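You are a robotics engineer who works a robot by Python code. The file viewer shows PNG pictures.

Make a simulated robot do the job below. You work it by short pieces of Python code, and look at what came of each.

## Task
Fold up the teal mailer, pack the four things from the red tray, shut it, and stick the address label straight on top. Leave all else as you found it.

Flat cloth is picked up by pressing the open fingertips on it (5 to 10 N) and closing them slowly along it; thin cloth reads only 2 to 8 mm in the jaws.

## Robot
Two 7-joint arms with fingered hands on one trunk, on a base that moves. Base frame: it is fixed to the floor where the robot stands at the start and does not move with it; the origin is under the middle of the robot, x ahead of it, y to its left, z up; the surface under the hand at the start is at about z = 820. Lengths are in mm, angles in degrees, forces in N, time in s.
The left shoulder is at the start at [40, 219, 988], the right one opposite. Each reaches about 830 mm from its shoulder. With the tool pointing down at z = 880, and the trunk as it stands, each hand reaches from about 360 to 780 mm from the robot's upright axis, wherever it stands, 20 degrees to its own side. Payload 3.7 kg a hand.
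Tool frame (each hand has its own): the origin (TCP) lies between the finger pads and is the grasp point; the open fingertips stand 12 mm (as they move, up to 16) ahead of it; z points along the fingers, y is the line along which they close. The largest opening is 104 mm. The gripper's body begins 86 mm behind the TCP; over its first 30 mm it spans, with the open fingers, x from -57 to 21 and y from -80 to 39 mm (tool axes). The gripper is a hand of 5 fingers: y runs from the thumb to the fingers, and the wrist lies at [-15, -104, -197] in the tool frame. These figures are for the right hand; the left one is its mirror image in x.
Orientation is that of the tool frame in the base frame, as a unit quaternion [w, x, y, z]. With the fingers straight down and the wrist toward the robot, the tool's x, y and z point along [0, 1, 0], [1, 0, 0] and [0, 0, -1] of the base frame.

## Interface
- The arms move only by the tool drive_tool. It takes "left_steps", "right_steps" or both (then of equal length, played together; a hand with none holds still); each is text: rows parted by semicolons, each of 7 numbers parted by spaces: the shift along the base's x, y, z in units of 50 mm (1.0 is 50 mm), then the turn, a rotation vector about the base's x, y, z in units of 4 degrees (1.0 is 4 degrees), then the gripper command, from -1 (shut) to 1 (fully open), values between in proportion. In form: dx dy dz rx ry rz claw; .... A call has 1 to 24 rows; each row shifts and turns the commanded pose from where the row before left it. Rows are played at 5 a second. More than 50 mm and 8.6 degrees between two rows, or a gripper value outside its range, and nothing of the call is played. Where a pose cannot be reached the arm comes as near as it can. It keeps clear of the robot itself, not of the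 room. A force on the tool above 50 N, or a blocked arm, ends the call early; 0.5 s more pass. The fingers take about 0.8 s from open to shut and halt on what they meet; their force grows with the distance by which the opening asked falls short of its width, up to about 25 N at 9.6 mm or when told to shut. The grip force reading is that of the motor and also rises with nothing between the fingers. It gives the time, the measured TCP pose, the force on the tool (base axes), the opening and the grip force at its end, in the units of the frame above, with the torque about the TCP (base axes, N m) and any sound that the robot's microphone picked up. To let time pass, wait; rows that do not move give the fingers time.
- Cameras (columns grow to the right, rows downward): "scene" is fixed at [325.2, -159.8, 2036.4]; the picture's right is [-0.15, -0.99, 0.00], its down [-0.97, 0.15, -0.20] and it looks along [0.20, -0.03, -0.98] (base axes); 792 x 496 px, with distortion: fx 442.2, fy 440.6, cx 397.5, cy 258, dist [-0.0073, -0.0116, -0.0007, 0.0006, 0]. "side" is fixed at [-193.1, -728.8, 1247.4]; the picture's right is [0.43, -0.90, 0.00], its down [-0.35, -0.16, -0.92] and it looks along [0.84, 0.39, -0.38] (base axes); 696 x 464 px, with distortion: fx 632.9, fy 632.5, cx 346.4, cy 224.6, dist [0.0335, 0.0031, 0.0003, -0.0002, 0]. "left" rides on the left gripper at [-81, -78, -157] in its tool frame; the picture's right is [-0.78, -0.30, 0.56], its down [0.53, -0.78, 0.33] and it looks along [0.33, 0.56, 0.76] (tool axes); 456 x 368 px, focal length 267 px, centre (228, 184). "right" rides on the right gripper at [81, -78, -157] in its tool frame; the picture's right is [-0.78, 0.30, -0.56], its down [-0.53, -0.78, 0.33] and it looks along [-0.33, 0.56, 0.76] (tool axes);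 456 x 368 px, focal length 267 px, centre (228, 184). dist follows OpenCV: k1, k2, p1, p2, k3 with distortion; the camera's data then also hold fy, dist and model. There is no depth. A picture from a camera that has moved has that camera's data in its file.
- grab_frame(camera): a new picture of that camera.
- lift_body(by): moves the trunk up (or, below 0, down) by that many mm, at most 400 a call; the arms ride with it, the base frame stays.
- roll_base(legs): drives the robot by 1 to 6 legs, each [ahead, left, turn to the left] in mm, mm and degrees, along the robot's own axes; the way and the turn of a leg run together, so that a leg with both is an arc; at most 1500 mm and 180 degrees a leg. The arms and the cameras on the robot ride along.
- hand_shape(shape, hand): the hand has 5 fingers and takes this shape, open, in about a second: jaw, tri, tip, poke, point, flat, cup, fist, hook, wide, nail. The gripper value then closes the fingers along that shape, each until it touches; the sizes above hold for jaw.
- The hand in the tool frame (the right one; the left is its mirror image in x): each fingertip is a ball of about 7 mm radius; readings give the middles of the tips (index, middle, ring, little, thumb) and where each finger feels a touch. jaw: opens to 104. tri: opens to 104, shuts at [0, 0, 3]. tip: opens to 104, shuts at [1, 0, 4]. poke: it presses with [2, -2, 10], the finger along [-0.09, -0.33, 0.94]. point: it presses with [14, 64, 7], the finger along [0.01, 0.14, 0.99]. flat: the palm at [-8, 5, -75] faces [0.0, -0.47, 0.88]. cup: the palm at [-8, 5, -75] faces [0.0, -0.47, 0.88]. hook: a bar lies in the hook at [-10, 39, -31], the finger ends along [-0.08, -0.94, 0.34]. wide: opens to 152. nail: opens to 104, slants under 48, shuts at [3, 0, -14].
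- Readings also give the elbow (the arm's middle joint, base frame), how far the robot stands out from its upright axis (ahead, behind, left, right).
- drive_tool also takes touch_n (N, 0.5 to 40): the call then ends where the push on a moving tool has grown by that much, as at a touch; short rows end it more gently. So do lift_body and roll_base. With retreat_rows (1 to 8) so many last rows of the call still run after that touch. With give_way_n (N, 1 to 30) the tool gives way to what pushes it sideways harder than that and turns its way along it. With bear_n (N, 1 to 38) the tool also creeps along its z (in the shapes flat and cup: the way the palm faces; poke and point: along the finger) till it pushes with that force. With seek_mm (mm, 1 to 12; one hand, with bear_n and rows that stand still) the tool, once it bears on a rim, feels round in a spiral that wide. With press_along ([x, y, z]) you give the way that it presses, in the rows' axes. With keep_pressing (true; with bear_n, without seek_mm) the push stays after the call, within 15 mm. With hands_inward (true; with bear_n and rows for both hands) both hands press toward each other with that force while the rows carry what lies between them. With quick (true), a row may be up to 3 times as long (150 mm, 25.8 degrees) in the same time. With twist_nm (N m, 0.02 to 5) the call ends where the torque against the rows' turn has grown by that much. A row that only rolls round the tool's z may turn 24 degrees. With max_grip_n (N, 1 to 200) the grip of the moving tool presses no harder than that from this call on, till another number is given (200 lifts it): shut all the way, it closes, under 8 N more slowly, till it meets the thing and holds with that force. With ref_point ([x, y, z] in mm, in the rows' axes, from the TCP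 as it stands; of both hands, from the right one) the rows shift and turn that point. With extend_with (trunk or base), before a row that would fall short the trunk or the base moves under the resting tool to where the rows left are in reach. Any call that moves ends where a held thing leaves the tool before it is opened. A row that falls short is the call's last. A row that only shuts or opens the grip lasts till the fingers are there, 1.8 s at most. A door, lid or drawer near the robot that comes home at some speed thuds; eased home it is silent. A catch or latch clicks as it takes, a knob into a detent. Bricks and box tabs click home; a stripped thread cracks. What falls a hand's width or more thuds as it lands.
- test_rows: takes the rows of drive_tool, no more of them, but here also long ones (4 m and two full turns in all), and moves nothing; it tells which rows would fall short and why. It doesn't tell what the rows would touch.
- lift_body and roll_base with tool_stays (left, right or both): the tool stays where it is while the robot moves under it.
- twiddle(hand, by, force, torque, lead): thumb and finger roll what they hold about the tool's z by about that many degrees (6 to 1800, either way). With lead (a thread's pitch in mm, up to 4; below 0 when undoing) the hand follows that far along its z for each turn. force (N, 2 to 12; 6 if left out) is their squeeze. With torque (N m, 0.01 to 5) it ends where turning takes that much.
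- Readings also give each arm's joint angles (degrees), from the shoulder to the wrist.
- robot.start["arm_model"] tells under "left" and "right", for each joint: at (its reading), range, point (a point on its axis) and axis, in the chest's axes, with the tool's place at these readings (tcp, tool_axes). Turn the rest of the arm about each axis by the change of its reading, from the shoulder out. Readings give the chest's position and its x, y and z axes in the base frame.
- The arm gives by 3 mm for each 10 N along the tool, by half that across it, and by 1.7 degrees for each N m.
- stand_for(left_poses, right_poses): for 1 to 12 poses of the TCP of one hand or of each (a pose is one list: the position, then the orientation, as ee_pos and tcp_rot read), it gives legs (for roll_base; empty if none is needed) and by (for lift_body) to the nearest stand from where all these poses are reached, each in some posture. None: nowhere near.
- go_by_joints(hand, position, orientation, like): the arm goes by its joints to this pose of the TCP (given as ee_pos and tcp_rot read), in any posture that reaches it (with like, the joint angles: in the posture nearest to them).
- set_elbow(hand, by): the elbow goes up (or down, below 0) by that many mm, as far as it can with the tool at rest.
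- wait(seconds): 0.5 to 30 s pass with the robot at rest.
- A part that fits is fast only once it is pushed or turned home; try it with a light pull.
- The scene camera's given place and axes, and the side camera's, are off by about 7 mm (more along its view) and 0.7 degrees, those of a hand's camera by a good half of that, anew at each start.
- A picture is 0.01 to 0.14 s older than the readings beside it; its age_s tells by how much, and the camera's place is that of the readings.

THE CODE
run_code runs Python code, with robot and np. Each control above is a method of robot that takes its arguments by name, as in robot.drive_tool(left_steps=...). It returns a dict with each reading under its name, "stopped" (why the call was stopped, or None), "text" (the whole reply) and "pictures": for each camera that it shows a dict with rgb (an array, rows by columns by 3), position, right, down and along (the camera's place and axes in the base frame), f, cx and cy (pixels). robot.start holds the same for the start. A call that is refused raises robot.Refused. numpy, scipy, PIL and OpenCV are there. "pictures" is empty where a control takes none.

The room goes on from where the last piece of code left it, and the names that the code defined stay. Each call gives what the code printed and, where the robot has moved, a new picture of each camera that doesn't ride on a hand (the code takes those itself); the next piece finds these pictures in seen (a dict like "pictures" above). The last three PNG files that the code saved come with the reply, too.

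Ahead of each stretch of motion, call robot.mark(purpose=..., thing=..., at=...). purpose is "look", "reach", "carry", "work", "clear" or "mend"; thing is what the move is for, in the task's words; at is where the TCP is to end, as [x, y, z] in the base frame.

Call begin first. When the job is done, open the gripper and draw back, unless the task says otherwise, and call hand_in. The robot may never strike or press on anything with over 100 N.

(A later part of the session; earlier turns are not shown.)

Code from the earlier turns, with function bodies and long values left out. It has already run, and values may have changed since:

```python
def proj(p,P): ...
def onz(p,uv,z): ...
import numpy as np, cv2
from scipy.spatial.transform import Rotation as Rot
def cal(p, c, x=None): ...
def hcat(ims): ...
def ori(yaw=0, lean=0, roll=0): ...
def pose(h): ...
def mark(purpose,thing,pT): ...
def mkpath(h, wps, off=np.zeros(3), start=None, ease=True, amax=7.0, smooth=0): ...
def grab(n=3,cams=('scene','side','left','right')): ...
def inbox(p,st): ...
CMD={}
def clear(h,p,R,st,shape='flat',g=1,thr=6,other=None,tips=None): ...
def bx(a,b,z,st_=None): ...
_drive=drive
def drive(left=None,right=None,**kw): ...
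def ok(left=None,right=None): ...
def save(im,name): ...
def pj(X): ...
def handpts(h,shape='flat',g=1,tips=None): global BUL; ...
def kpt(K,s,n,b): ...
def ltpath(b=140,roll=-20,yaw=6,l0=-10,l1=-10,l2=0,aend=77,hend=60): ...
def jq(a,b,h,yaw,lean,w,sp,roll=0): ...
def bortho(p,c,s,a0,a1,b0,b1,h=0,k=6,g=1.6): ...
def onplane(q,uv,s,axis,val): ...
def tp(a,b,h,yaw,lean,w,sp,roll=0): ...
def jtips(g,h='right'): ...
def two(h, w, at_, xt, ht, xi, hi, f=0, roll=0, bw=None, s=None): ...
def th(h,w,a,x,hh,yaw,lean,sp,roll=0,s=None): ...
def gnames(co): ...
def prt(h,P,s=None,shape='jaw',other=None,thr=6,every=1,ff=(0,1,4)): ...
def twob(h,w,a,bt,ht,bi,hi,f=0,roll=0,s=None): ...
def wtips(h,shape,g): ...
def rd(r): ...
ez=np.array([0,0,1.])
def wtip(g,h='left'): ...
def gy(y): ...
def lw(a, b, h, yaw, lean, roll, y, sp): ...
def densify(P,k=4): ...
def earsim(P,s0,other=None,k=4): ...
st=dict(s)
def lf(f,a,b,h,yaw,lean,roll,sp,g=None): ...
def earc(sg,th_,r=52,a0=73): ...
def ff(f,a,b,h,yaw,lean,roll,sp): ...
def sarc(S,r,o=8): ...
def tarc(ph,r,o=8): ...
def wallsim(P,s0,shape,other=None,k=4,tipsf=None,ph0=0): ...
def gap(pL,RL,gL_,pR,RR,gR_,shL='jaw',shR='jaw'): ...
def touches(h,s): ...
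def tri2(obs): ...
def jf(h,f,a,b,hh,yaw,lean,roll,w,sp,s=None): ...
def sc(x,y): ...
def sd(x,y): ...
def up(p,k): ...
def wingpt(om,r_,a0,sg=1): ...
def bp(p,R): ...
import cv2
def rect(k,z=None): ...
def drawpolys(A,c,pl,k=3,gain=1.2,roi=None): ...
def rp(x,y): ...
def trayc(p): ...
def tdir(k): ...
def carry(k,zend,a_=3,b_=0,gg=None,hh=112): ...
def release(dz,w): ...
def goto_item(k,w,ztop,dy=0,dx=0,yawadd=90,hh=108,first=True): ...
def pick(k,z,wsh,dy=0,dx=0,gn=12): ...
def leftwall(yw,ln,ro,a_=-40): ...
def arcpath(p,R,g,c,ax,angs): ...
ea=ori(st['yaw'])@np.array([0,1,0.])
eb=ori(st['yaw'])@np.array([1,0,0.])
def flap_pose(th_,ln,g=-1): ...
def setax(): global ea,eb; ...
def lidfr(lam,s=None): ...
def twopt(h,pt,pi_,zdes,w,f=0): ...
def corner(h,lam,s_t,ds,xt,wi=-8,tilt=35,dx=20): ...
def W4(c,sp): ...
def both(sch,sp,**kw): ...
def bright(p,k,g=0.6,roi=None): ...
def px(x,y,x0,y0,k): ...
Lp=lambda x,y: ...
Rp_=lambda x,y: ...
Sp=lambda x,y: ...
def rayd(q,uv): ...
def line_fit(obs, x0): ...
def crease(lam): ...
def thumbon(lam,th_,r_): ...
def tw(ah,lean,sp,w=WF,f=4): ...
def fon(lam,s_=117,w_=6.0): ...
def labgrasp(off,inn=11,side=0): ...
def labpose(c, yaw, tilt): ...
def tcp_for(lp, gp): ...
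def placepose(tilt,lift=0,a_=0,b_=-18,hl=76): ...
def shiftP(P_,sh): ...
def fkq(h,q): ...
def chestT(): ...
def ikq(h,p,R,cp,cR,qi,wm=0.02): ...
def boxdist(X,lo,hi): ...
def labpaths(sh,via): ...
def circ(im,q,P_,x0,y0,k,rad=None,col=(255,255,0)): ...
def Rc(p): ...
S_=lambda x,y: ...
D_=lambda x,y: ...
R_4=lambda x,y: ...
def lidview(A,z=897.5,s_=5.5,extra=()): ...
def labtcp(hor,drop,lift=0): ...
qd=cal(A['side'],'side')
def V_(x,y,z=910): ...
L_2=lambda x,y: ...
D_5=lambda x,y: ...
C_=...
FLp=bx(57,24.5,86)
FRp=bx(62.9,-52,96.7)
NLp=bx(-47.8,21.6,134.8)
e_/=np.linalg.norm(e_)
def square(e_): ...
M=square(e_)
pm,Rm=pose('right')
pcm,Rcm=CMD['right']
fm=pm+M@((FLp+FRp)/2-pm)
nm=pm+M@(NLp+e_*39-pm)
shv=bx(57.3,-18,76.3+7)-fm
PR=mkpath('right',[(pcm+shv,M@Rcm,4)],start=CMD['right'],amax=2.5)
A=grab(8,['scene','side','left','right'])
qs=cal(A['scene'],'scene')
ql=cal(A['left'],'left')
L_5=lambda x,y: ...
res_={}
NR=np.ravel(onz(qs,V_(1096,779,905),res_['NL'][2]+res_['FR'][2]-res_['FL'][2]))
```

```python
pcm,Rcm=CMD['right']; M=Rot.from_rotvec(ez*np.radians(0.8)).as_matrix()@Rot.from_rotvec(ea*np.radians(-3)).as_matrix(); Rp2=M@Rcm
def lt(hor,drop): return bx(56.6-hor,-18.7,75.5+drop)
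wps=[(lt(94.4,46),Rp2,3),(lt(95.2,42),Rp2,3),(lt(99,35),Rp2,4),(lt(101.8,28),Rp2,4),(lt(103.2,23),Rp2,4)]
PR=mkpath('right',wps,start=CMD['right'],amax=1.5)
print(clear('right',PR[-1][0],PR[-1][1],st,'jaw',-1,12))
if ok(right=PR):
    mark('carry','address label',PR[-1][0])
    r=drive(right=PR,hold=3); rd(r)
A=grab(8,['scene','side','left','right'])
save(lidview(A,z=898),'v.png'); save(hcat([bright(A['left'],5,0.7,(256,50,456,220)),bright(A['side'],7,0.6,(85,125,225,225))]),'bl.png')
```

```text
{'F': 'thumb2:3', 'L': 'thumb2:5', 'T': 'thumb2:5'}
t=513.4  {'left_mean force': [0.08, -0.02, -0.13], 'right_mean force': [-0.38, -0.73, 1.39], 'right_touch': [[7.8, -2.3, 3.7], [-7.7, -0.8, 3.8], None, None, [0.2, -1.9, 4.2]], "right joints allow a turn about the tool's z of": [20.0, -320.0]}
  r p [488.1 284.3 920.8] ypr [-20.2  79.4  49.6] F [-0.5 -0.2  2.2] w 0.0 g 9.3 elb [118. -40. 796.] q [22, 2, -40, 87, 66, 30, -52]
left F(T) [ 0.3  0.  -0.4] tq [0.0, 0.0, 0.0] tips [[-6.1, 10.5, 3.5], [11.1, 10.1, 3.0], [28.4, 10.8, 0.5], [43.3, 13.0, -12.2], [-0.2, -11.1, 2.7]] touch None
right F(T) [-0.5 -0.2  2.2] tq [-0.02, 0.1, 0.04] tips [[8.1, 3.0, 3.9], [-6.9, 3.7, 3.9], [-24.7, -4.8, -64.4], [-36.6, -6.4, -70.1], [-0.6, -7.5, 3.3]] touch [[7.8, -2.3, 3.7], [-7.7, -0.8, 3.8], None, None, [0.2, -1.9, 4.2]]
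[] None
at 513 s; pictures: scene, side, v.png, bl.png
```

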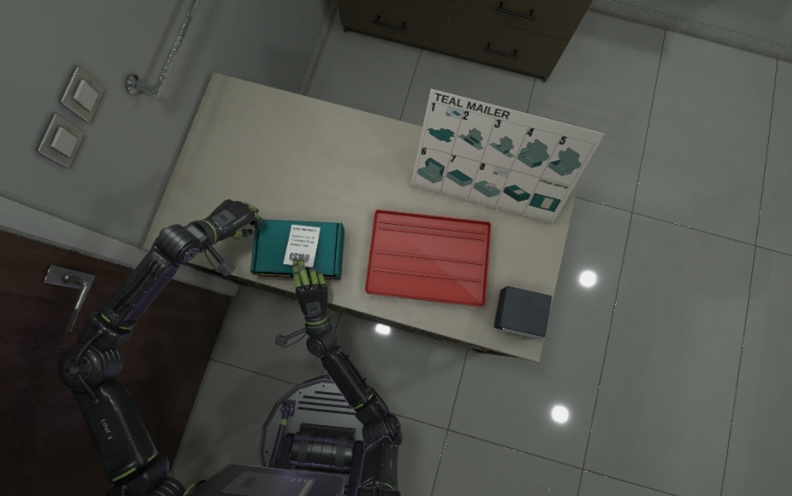

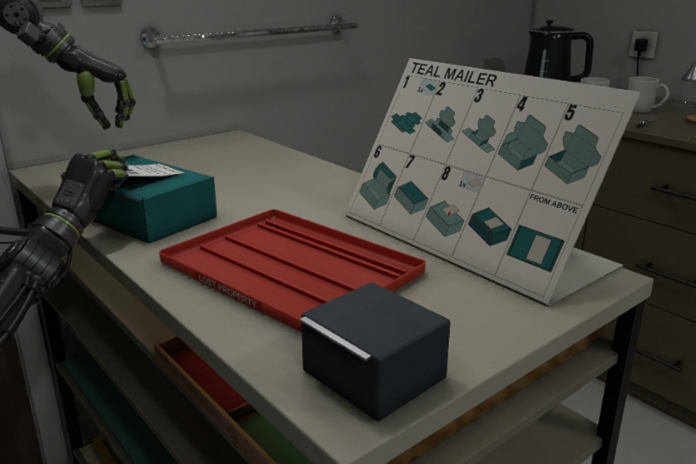

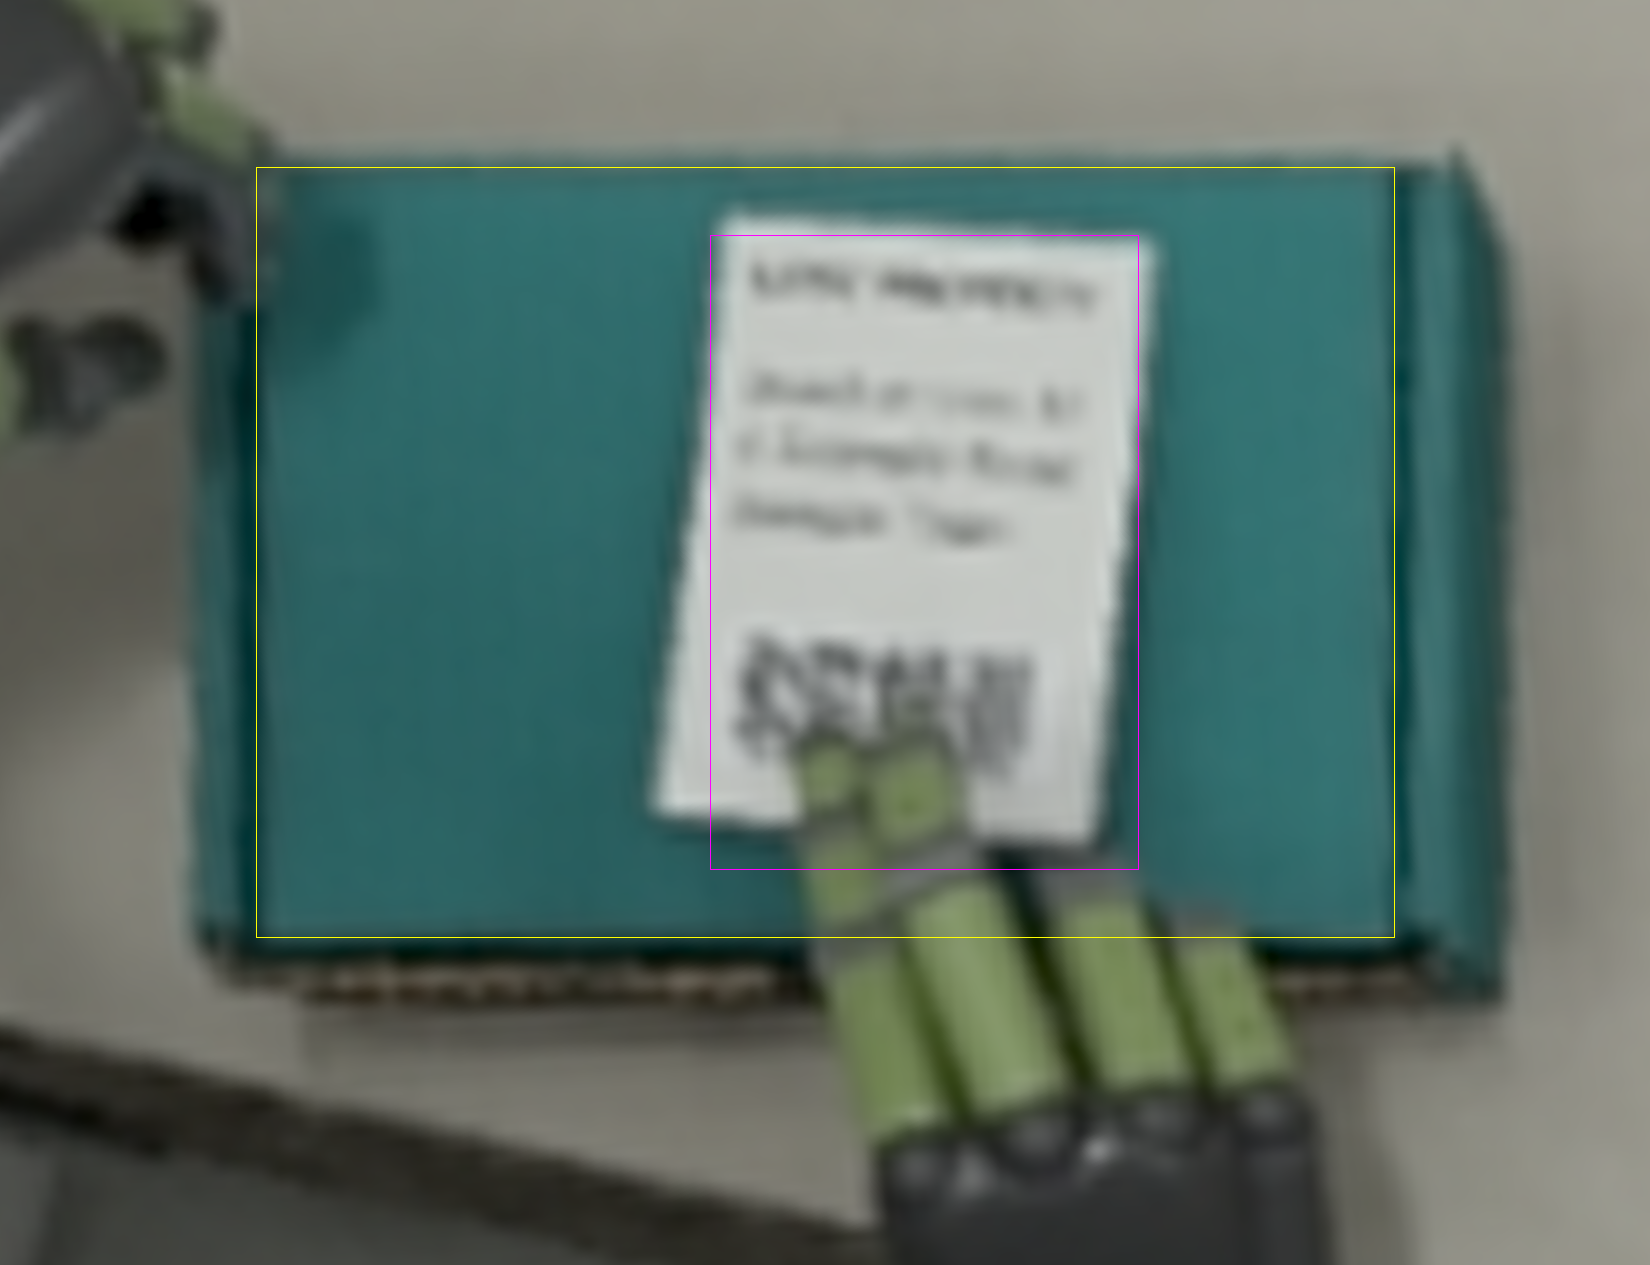

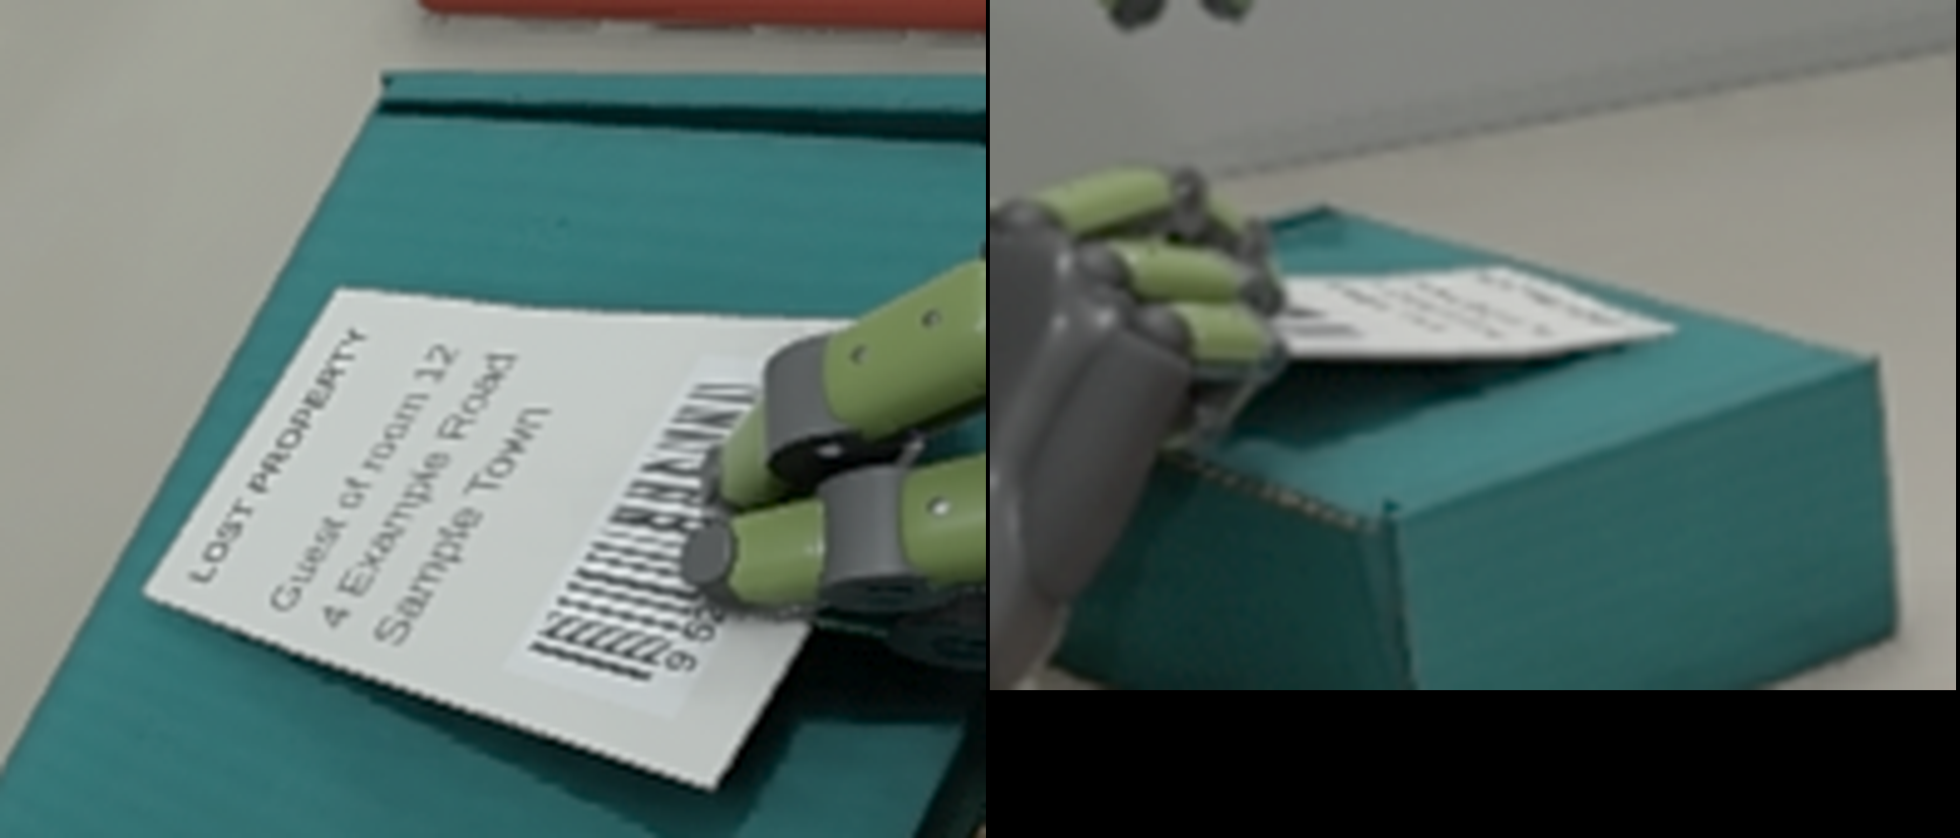

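```python
qs=cal(A['scene'],'scene'); ql=cal(A['left'],'left'); qd=cal(A['side'],'side'); D_7=lambda x,y:px(x-990,y,85,125,7)
res_={}
for k_,o in {'FL':[(qs,V_(722,211,898)),(ql,L_5(141,592))],'FLs':[(qs,V_(722,211,898)),(qd,D_7(1503,266))],'FR':[(qs,V_(1160,238,898)),(ql,L_5(338,288))],'FRs':[(qs,V_(1160,238,898)),(qd,D_7(1682,329))],'NL':[(qs,V_(651,815,898)),(ql,L_5(716,792))]}.items():
    t_=tri2(o); res_[k_]=t_[0]; print(k_,np.round(inbox(t_[0],st)[0],1),t_[1])
NR=np.ravel(onz(qs,V_(1094,846,898),res_['NL'][2]+res_['FR'][2]-res_['FL'][2])); print('NR',np.round(inbox(NR,st)[0],1))
print('TCP',inbox(pose('right')[0],st),'cmd',inbox(CMD['right'][0],st))
save(bright(A['right'],5,0.55,(60,150,300,330)),'r.png')
```

```text
FL [59.2 16.3 85.7] [0.1, 0.1]
FLs [60.2 18.6 78.5] [0.9, 0.9]
FR [ 56.9 -60.9  78.8] [0.9, 0.9]
FRs [ 55.  -60.3  77.8] [1.6, 1.6]
NL [-52.2  23.  108.2] [1.3, 1.3]
NR [-57.8 -54.  101.3]
TCP [[-46.6 -17.9  98.8]] cmd [[-46.6 -18.7  98.5]]
at 513 s; pictures: r.png
```

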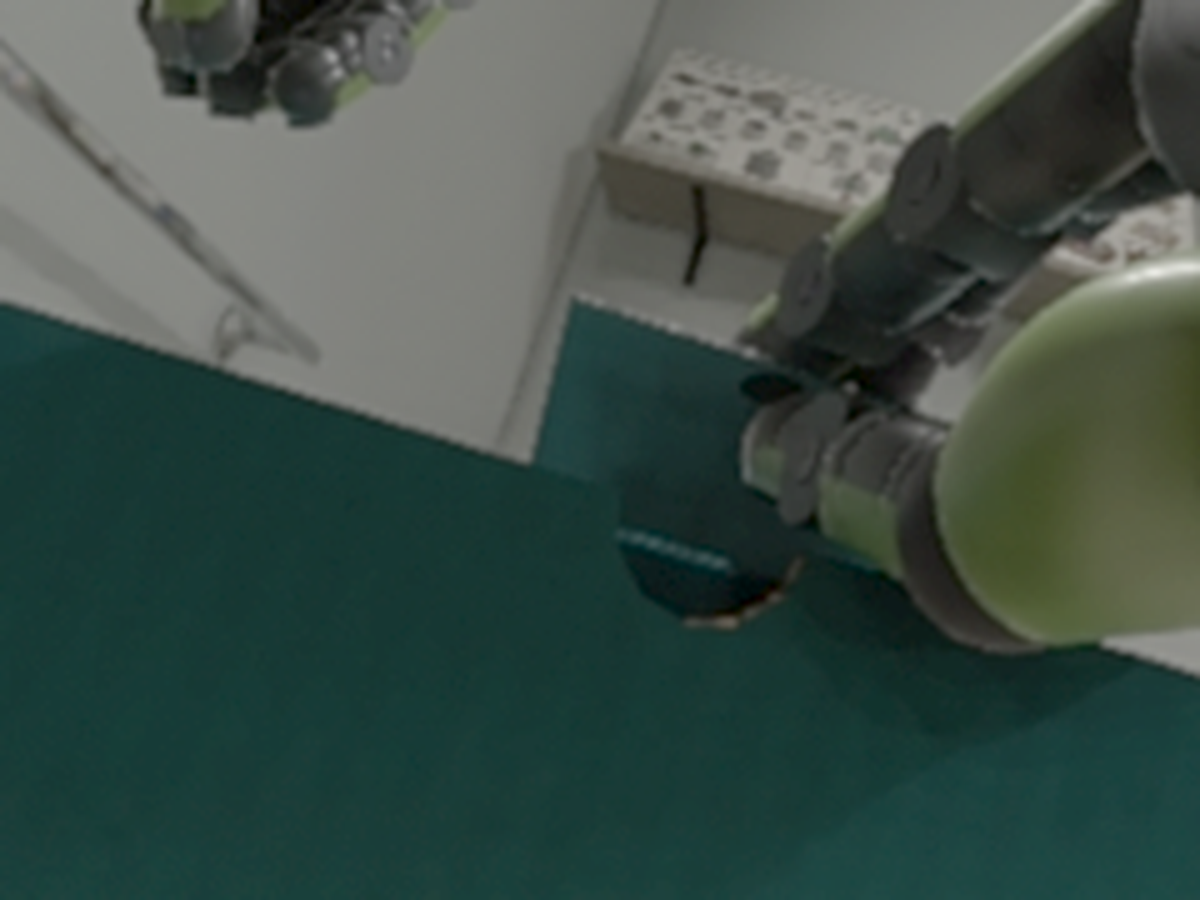

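```python
import inspect
A=grab(4)
save(lidview(A,z=898),'a.png') if False else None
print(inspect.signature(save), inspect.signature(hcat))
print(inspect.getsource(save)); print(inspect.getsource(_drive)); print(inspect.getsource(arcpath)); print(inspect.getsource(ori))
```

```text
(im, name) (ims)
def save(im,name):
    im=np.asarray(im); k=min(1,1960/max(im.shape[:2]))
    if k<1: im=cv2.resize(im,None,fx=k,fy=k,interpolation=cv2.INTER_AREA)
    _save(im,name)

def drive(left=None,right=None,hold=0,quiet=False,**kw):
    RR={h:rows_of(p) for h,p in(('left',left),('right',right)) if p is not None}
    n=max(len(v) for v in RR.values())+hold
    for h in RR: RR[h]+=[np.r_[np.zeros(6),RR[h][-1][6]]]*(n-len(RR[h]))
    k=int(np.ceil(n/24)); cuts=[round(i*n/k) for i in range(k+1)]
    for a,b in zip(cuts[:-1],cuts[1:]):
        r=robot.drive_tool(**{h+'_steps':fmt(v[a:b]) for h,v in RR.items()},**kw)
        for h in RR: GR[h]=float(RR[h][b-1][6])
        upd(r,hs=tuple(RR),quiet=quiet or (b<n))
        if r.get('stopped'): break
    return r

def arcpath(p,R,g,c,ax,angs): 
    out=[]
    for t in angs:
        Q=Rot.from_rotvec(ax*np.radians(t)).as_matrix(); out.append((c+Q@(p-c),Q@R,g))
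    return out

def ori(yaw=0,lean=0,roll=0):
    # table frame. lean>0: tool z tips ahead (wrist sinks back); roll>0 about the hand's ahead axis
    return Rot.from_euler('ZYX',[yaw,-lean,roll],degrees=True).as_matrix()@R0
at 513 s; pictures: none, as the robot has not moved
```

```python
save(lidview(A,z=898),'a.png')
save(hcat([bright(A['left'],2),bright(A['right'],2)]),'b.png')
save(bright(A['side'],2.5),'c.png')
```

```text
at 513 s; pictures: a.png, b.png, c.png
```

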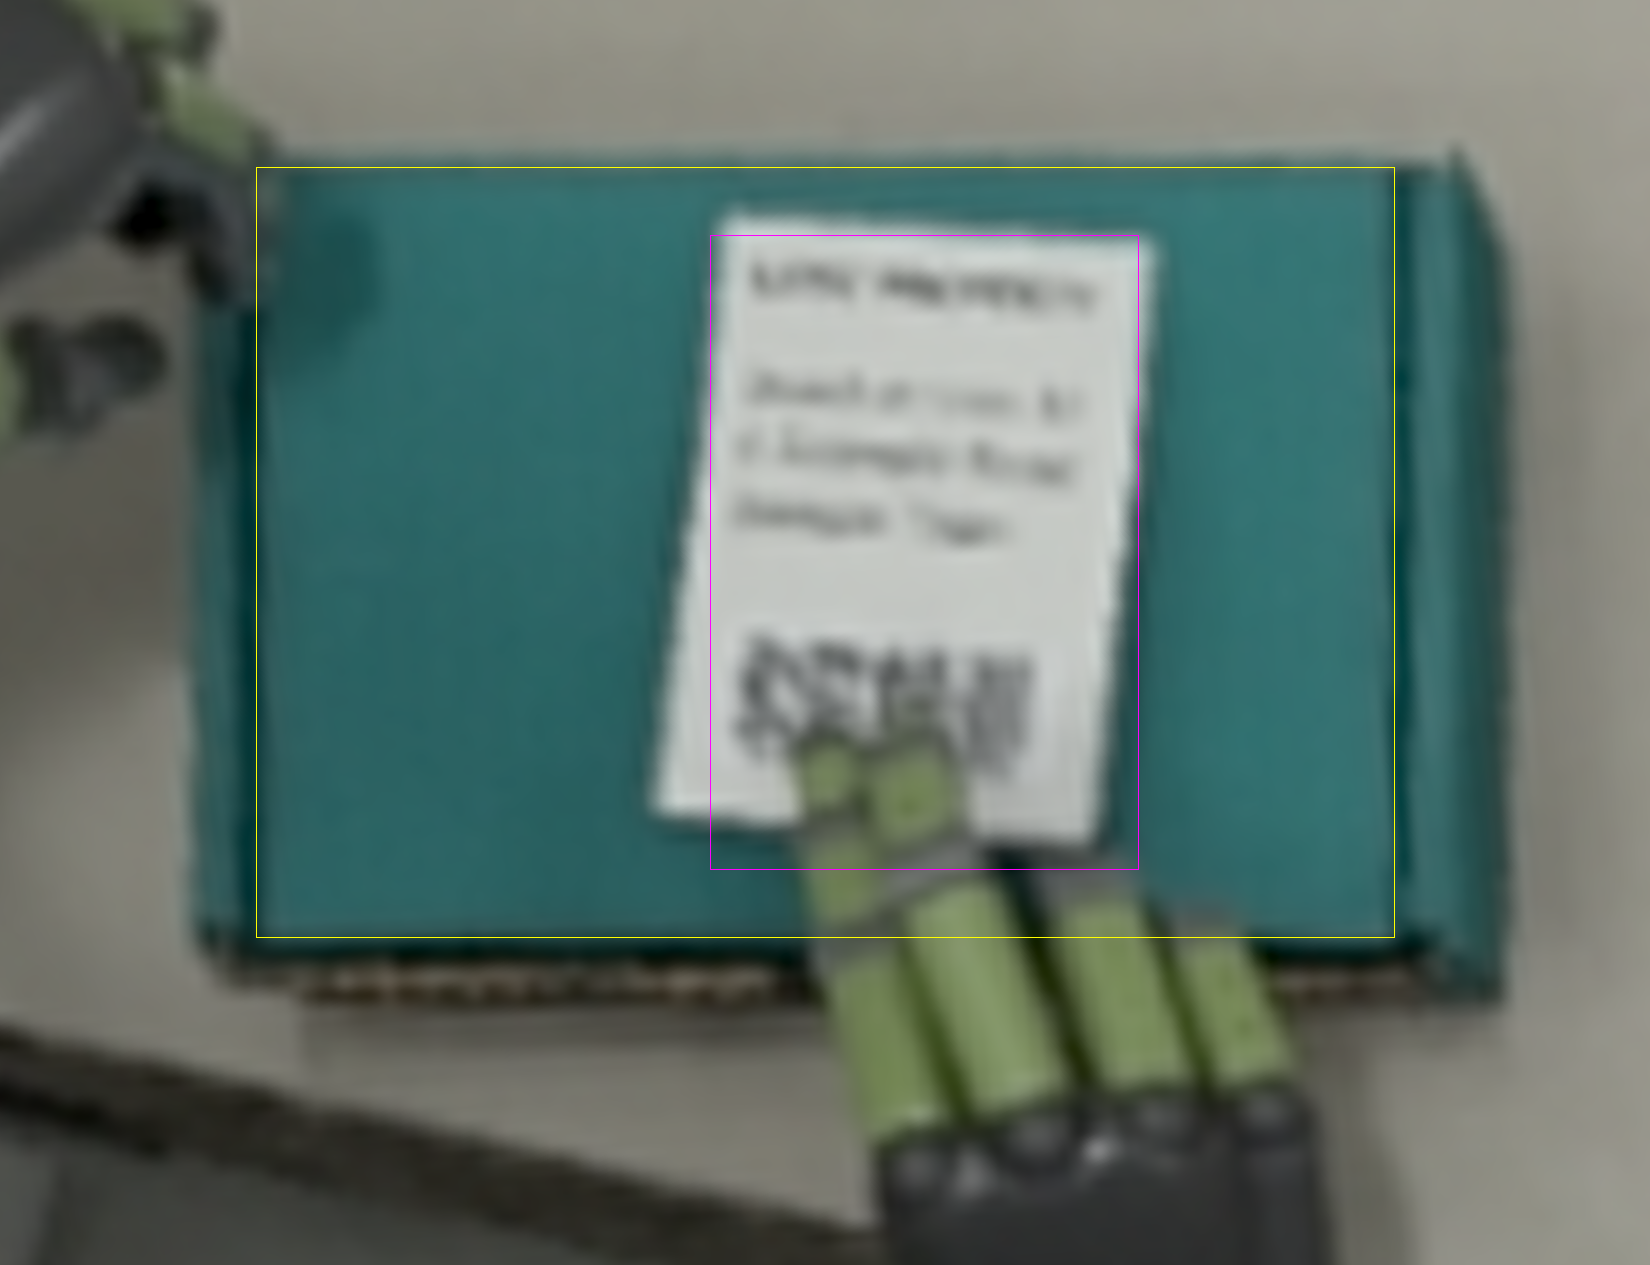

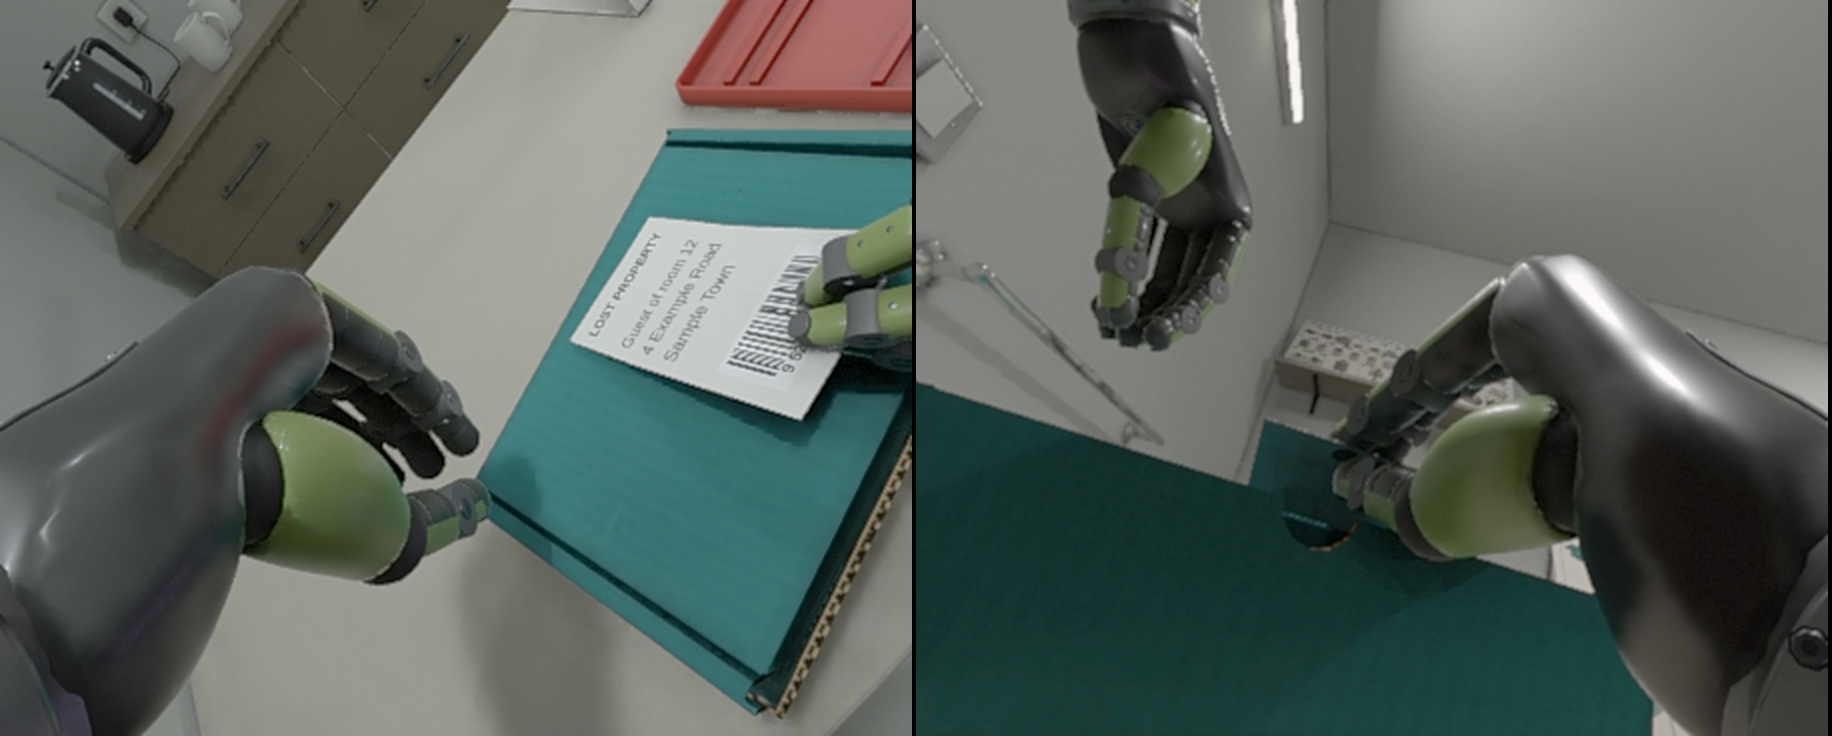

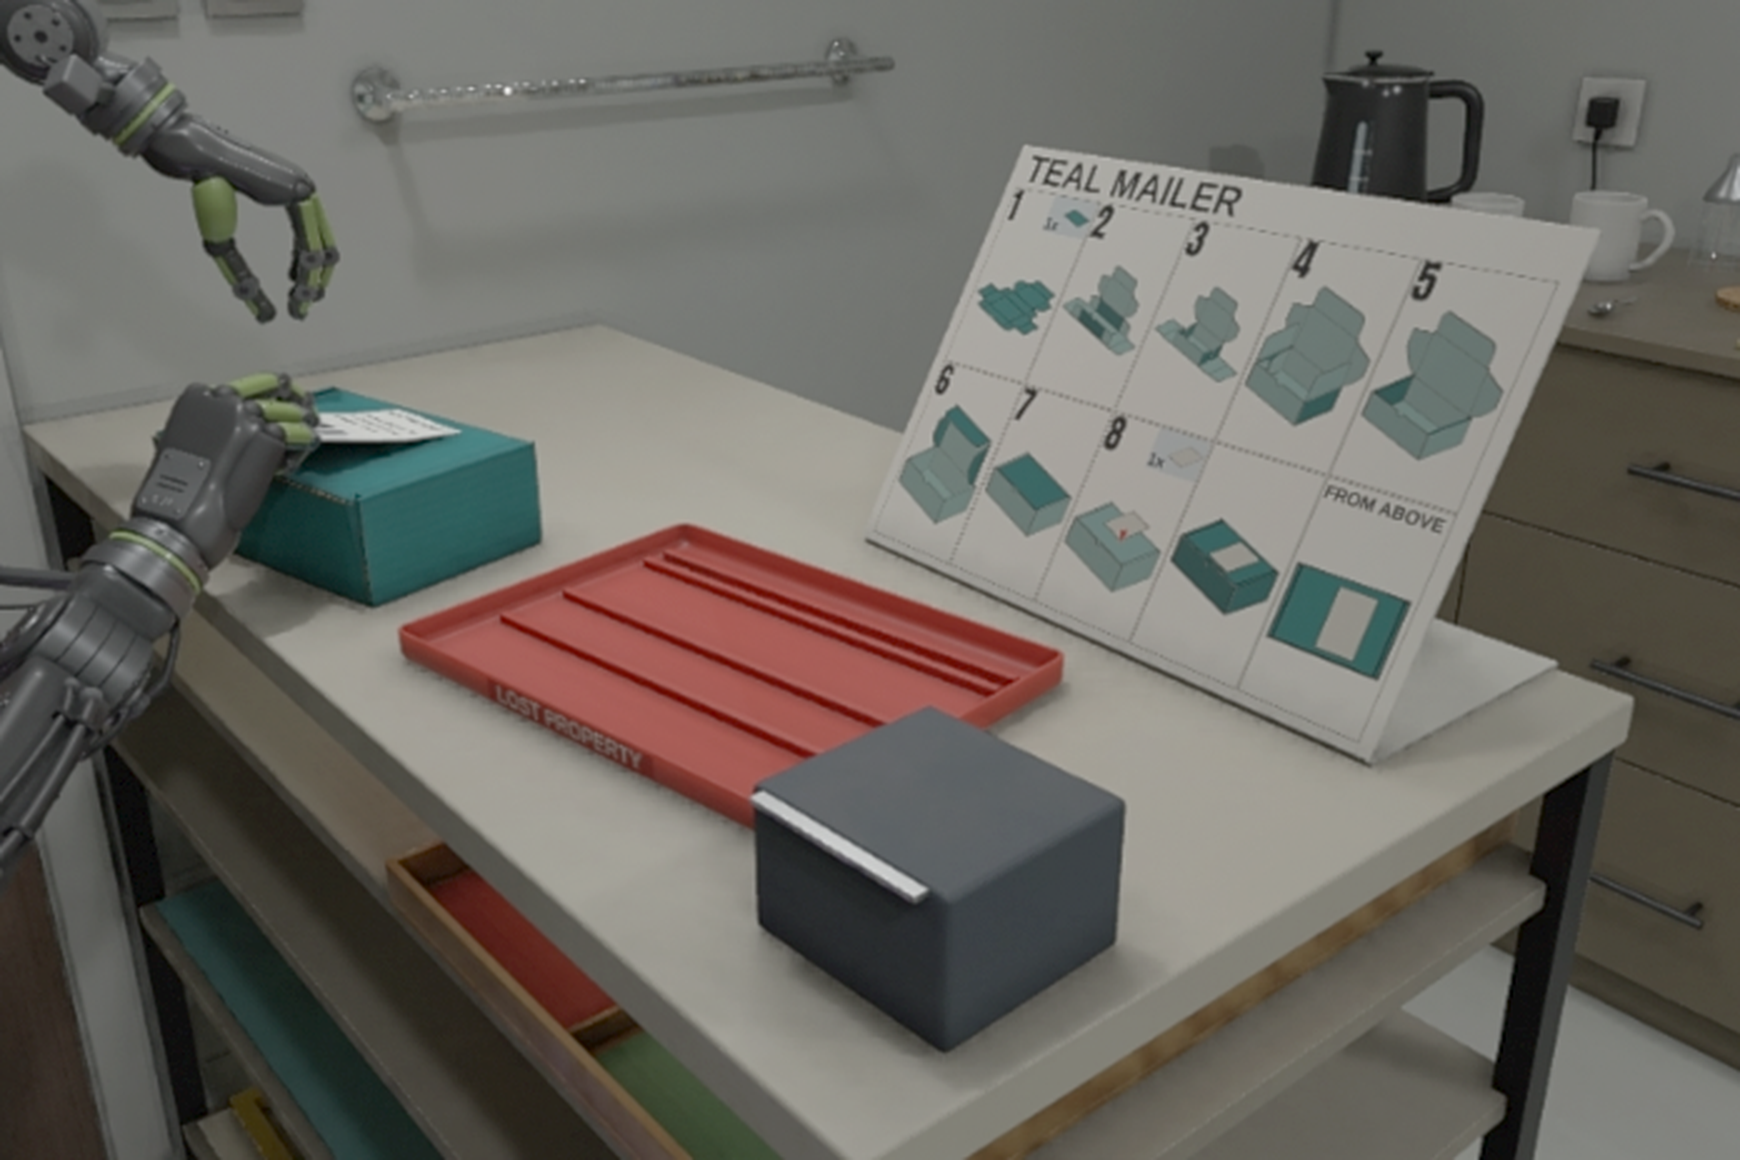

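```python
p0,R_0=CMD['right']
c=bx(56,-60.5,78)
Q=Rot.from_rotvec(ez*np.radians(3.3)).as_matrix()
p1=c+Q@(p0-c)+ez*1.0; R1_=Rot.from_rotvec(ea*np.radians(-3.0)).as_matrix()@Q@R_0
print(inbox(p0,st)[0],inbox(p1,st)[0])
path=mkpath('right',[(p1,R1_,3)],start=CMD['right'],amax=1.5)
print(len(path),ok(right=path))
mark('carry','address label',p1)
r=drive(right=path,hold=3); rd(r); print(r.get('right_mean force'))
A=grab(4)
save(lidview(A,z=898),'a.png')
save(hcat([bright(A['left'],2),bright(A['side'],5,roi=(60,120,240,267))]),'b.png')
```

```text
[-46.6 -18.7  98.5] [-48.8 -24.7  99.5]
5 True
t=514.9  {'left_mean force': [-0.15, 0.03, -0.22], 'right_mean force': [0.08, -0.21, 0.18], 'right_touch': [[8.4, -2.2, 4.6], [-7.4, -1.1, 3.5], None, None, [0.8, -2.4, 4.6]], "right joints allow a turn about the tool's z of": [30.0, -320.0]}
  r p [487.6 278.1 923.3] ypr [-0.2 80.8 32.5] F [-0.2  0.  -0.1] w 0.0 g 9.9 elb [127. -64. 797.] q [23, 6, -40, 89, 67, 25, -50]
left F(T) [-0.1 -0.2 -0.6] tq [0.03, 0.01, 0.0] tips [[-6.1, 10.5, 3.5], [11.1, 10.1, 3.0], [28.4, 10.8, 0.5], [43.3, 13.0, -12.2], [-0.2, -11.1, 2.7]] touch None
right F(T) [-0.2  0.  -0.1] tq [-0.02, -0.01, -0.01] tips [[8.1, 3.0, 3.9], [-6.9, 3.7, 3.9], [-24.7, -4.8, -64.4], [-36.6, -6.4, -70.1], [-0.6, -7.5, 3.3]] touch [[8.4, -2.2, 4.6], [-7.4, -1.1, 3.5], None, None, [0.8, -2.4, 4.6]]
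[] None
[0.08, -0.21, 0.18]
at 515 s; pictures: scene, side, a.png, b.png
```

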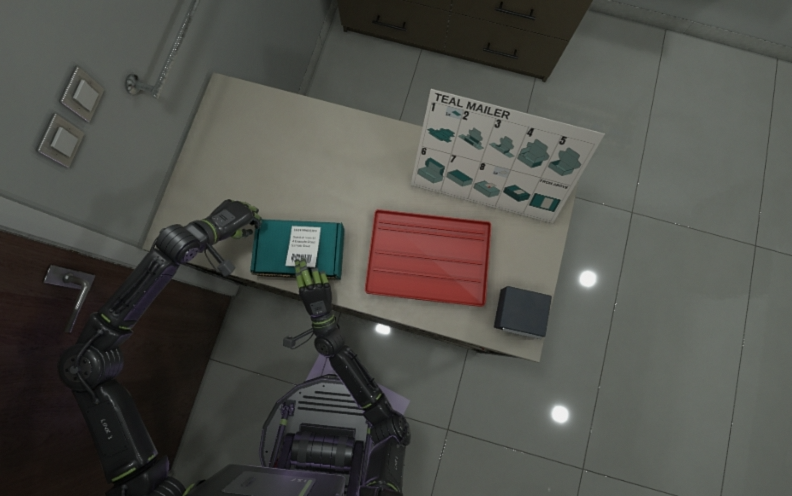

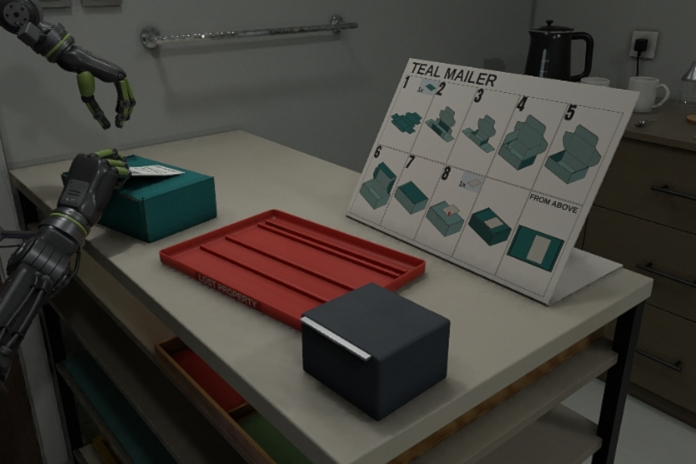

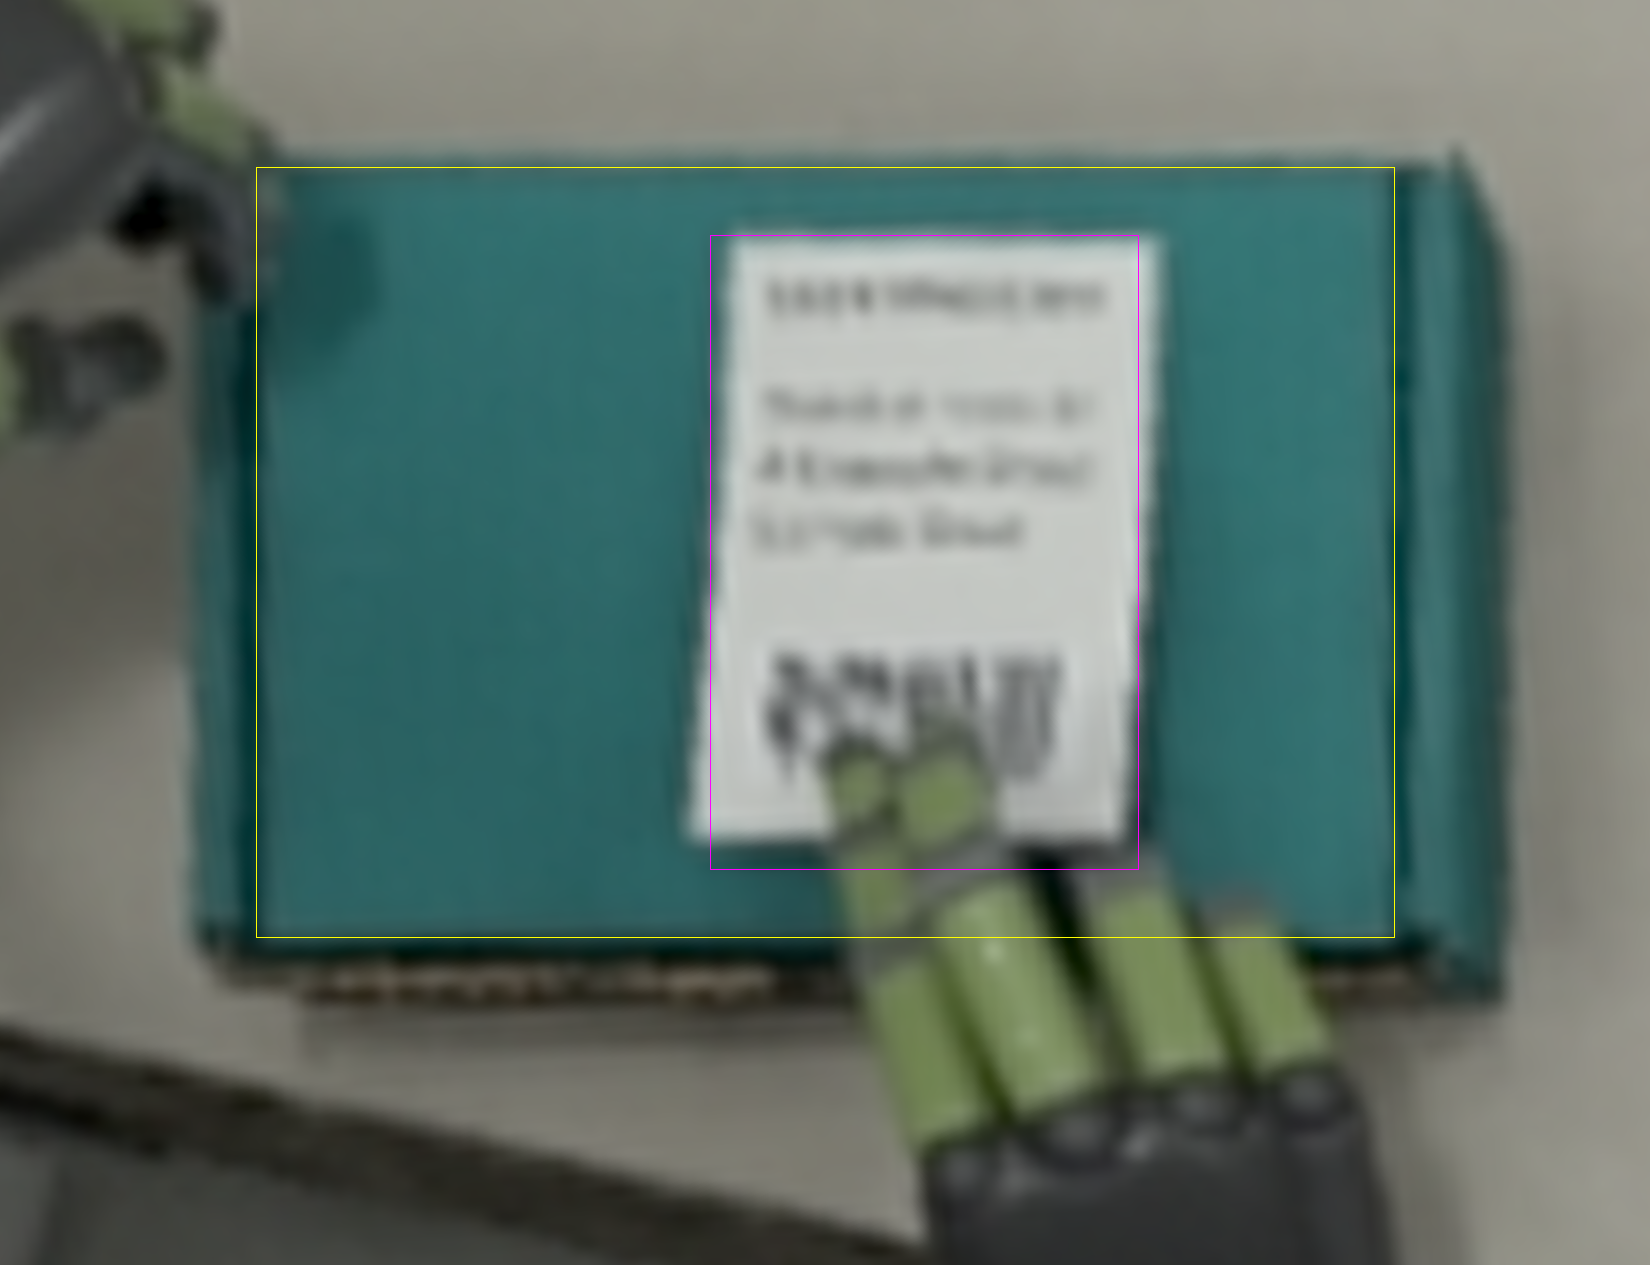

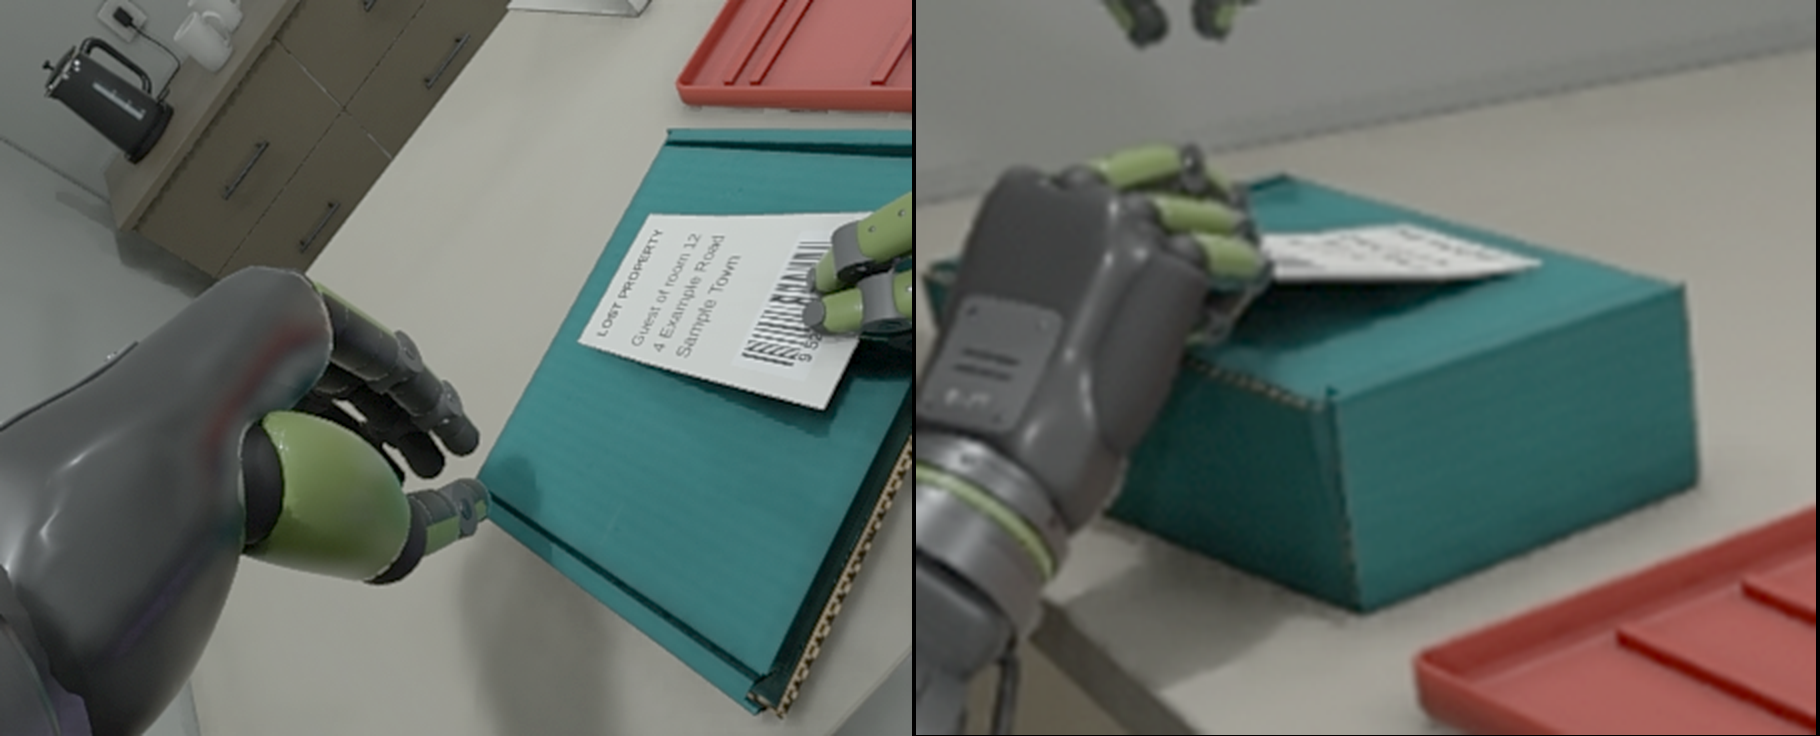

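```python
def rect(A,cam,z,s_=5.5):
    q=cal(A[cam],cam); aa=np.arange(100,-130,-1/s_); bb=np.arange(150,-150,-1/s_)
    X=bx(0,0,z-822)[None,None]+aa[:,None,None]*ea+bb[None,:,None]*eb
    uv=proj(q,X).astype(np.float32)
    return cv2.remap(np.clip(A[cam]['rgb'],0,255).astype(np.float32),uv[...,0],uv[...,1],cv2.INTER_CUBIC),aa,bb
def edgefit(ch,aa,bb,along,fixed,span,sign):
    # along='b': edge runs along b at a≈fixed
    pts=[]
    for t in np.arange(span[0],span[1],1.0):
        if along=='b':
            j=np.argmin(abs(bb-t)); m=abs(aa-fixed)<6; prof=ch[m,j-2:j+3].mean(1); x=aa[m]
        else:
            i=np.argmin(abs(aa-t)); m=abs(bb-fixed)<6; prof=ch[i-2:i+3,m].mean(0); x=bb[m]
        g=np.gradient(prof,x)*sign; g=np.clip(g-0.4*g.max(),0,None)
        if g.sum()>0: pts.append((t,(g*x).sum()/g.sum()))
    pts=np.array(pts); k=np.polyfit(pts[:,0],pts[:,1],1)
    ang=np.degrees(np.arctan(k[0]))*(-1 if along=='b' else 1)
    return round(float(np.polyval(k,np.mean(span))),1),round(float(ang),2),round(float(np.std(pts[:,1]-np.polyval(k,pts[:,0]))),2)
im,aa,bb=rect(A,'scene',898); red=im[...,0]
print('label far',edgefit(red,aa,bb,'b',57,(-56,13),-1))
print('lid far',edgefit(red,aa,bb,'b',71,(-95,85),1))
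print('label left',edgefit(red,aa,bb,'a',19.5,(-45,52),-1),'right',edgefit(red,aa,bb,'a',-59,(-45,52),1))
im,aa,bb=rect(A,'left',898); red=im[...,0]
save((np.clip(im/255,0,1)**0.7*255).astype(np.uint8),'a.png')
```

```text
label far (56.5, -0.18, 0.17)
lid far (71.4, 0.08, 0.25)
label left (20.0, -4.07, 0.46) right (-57.9, -3.4, 0.36)
at 515 s; pictures: a.png
```

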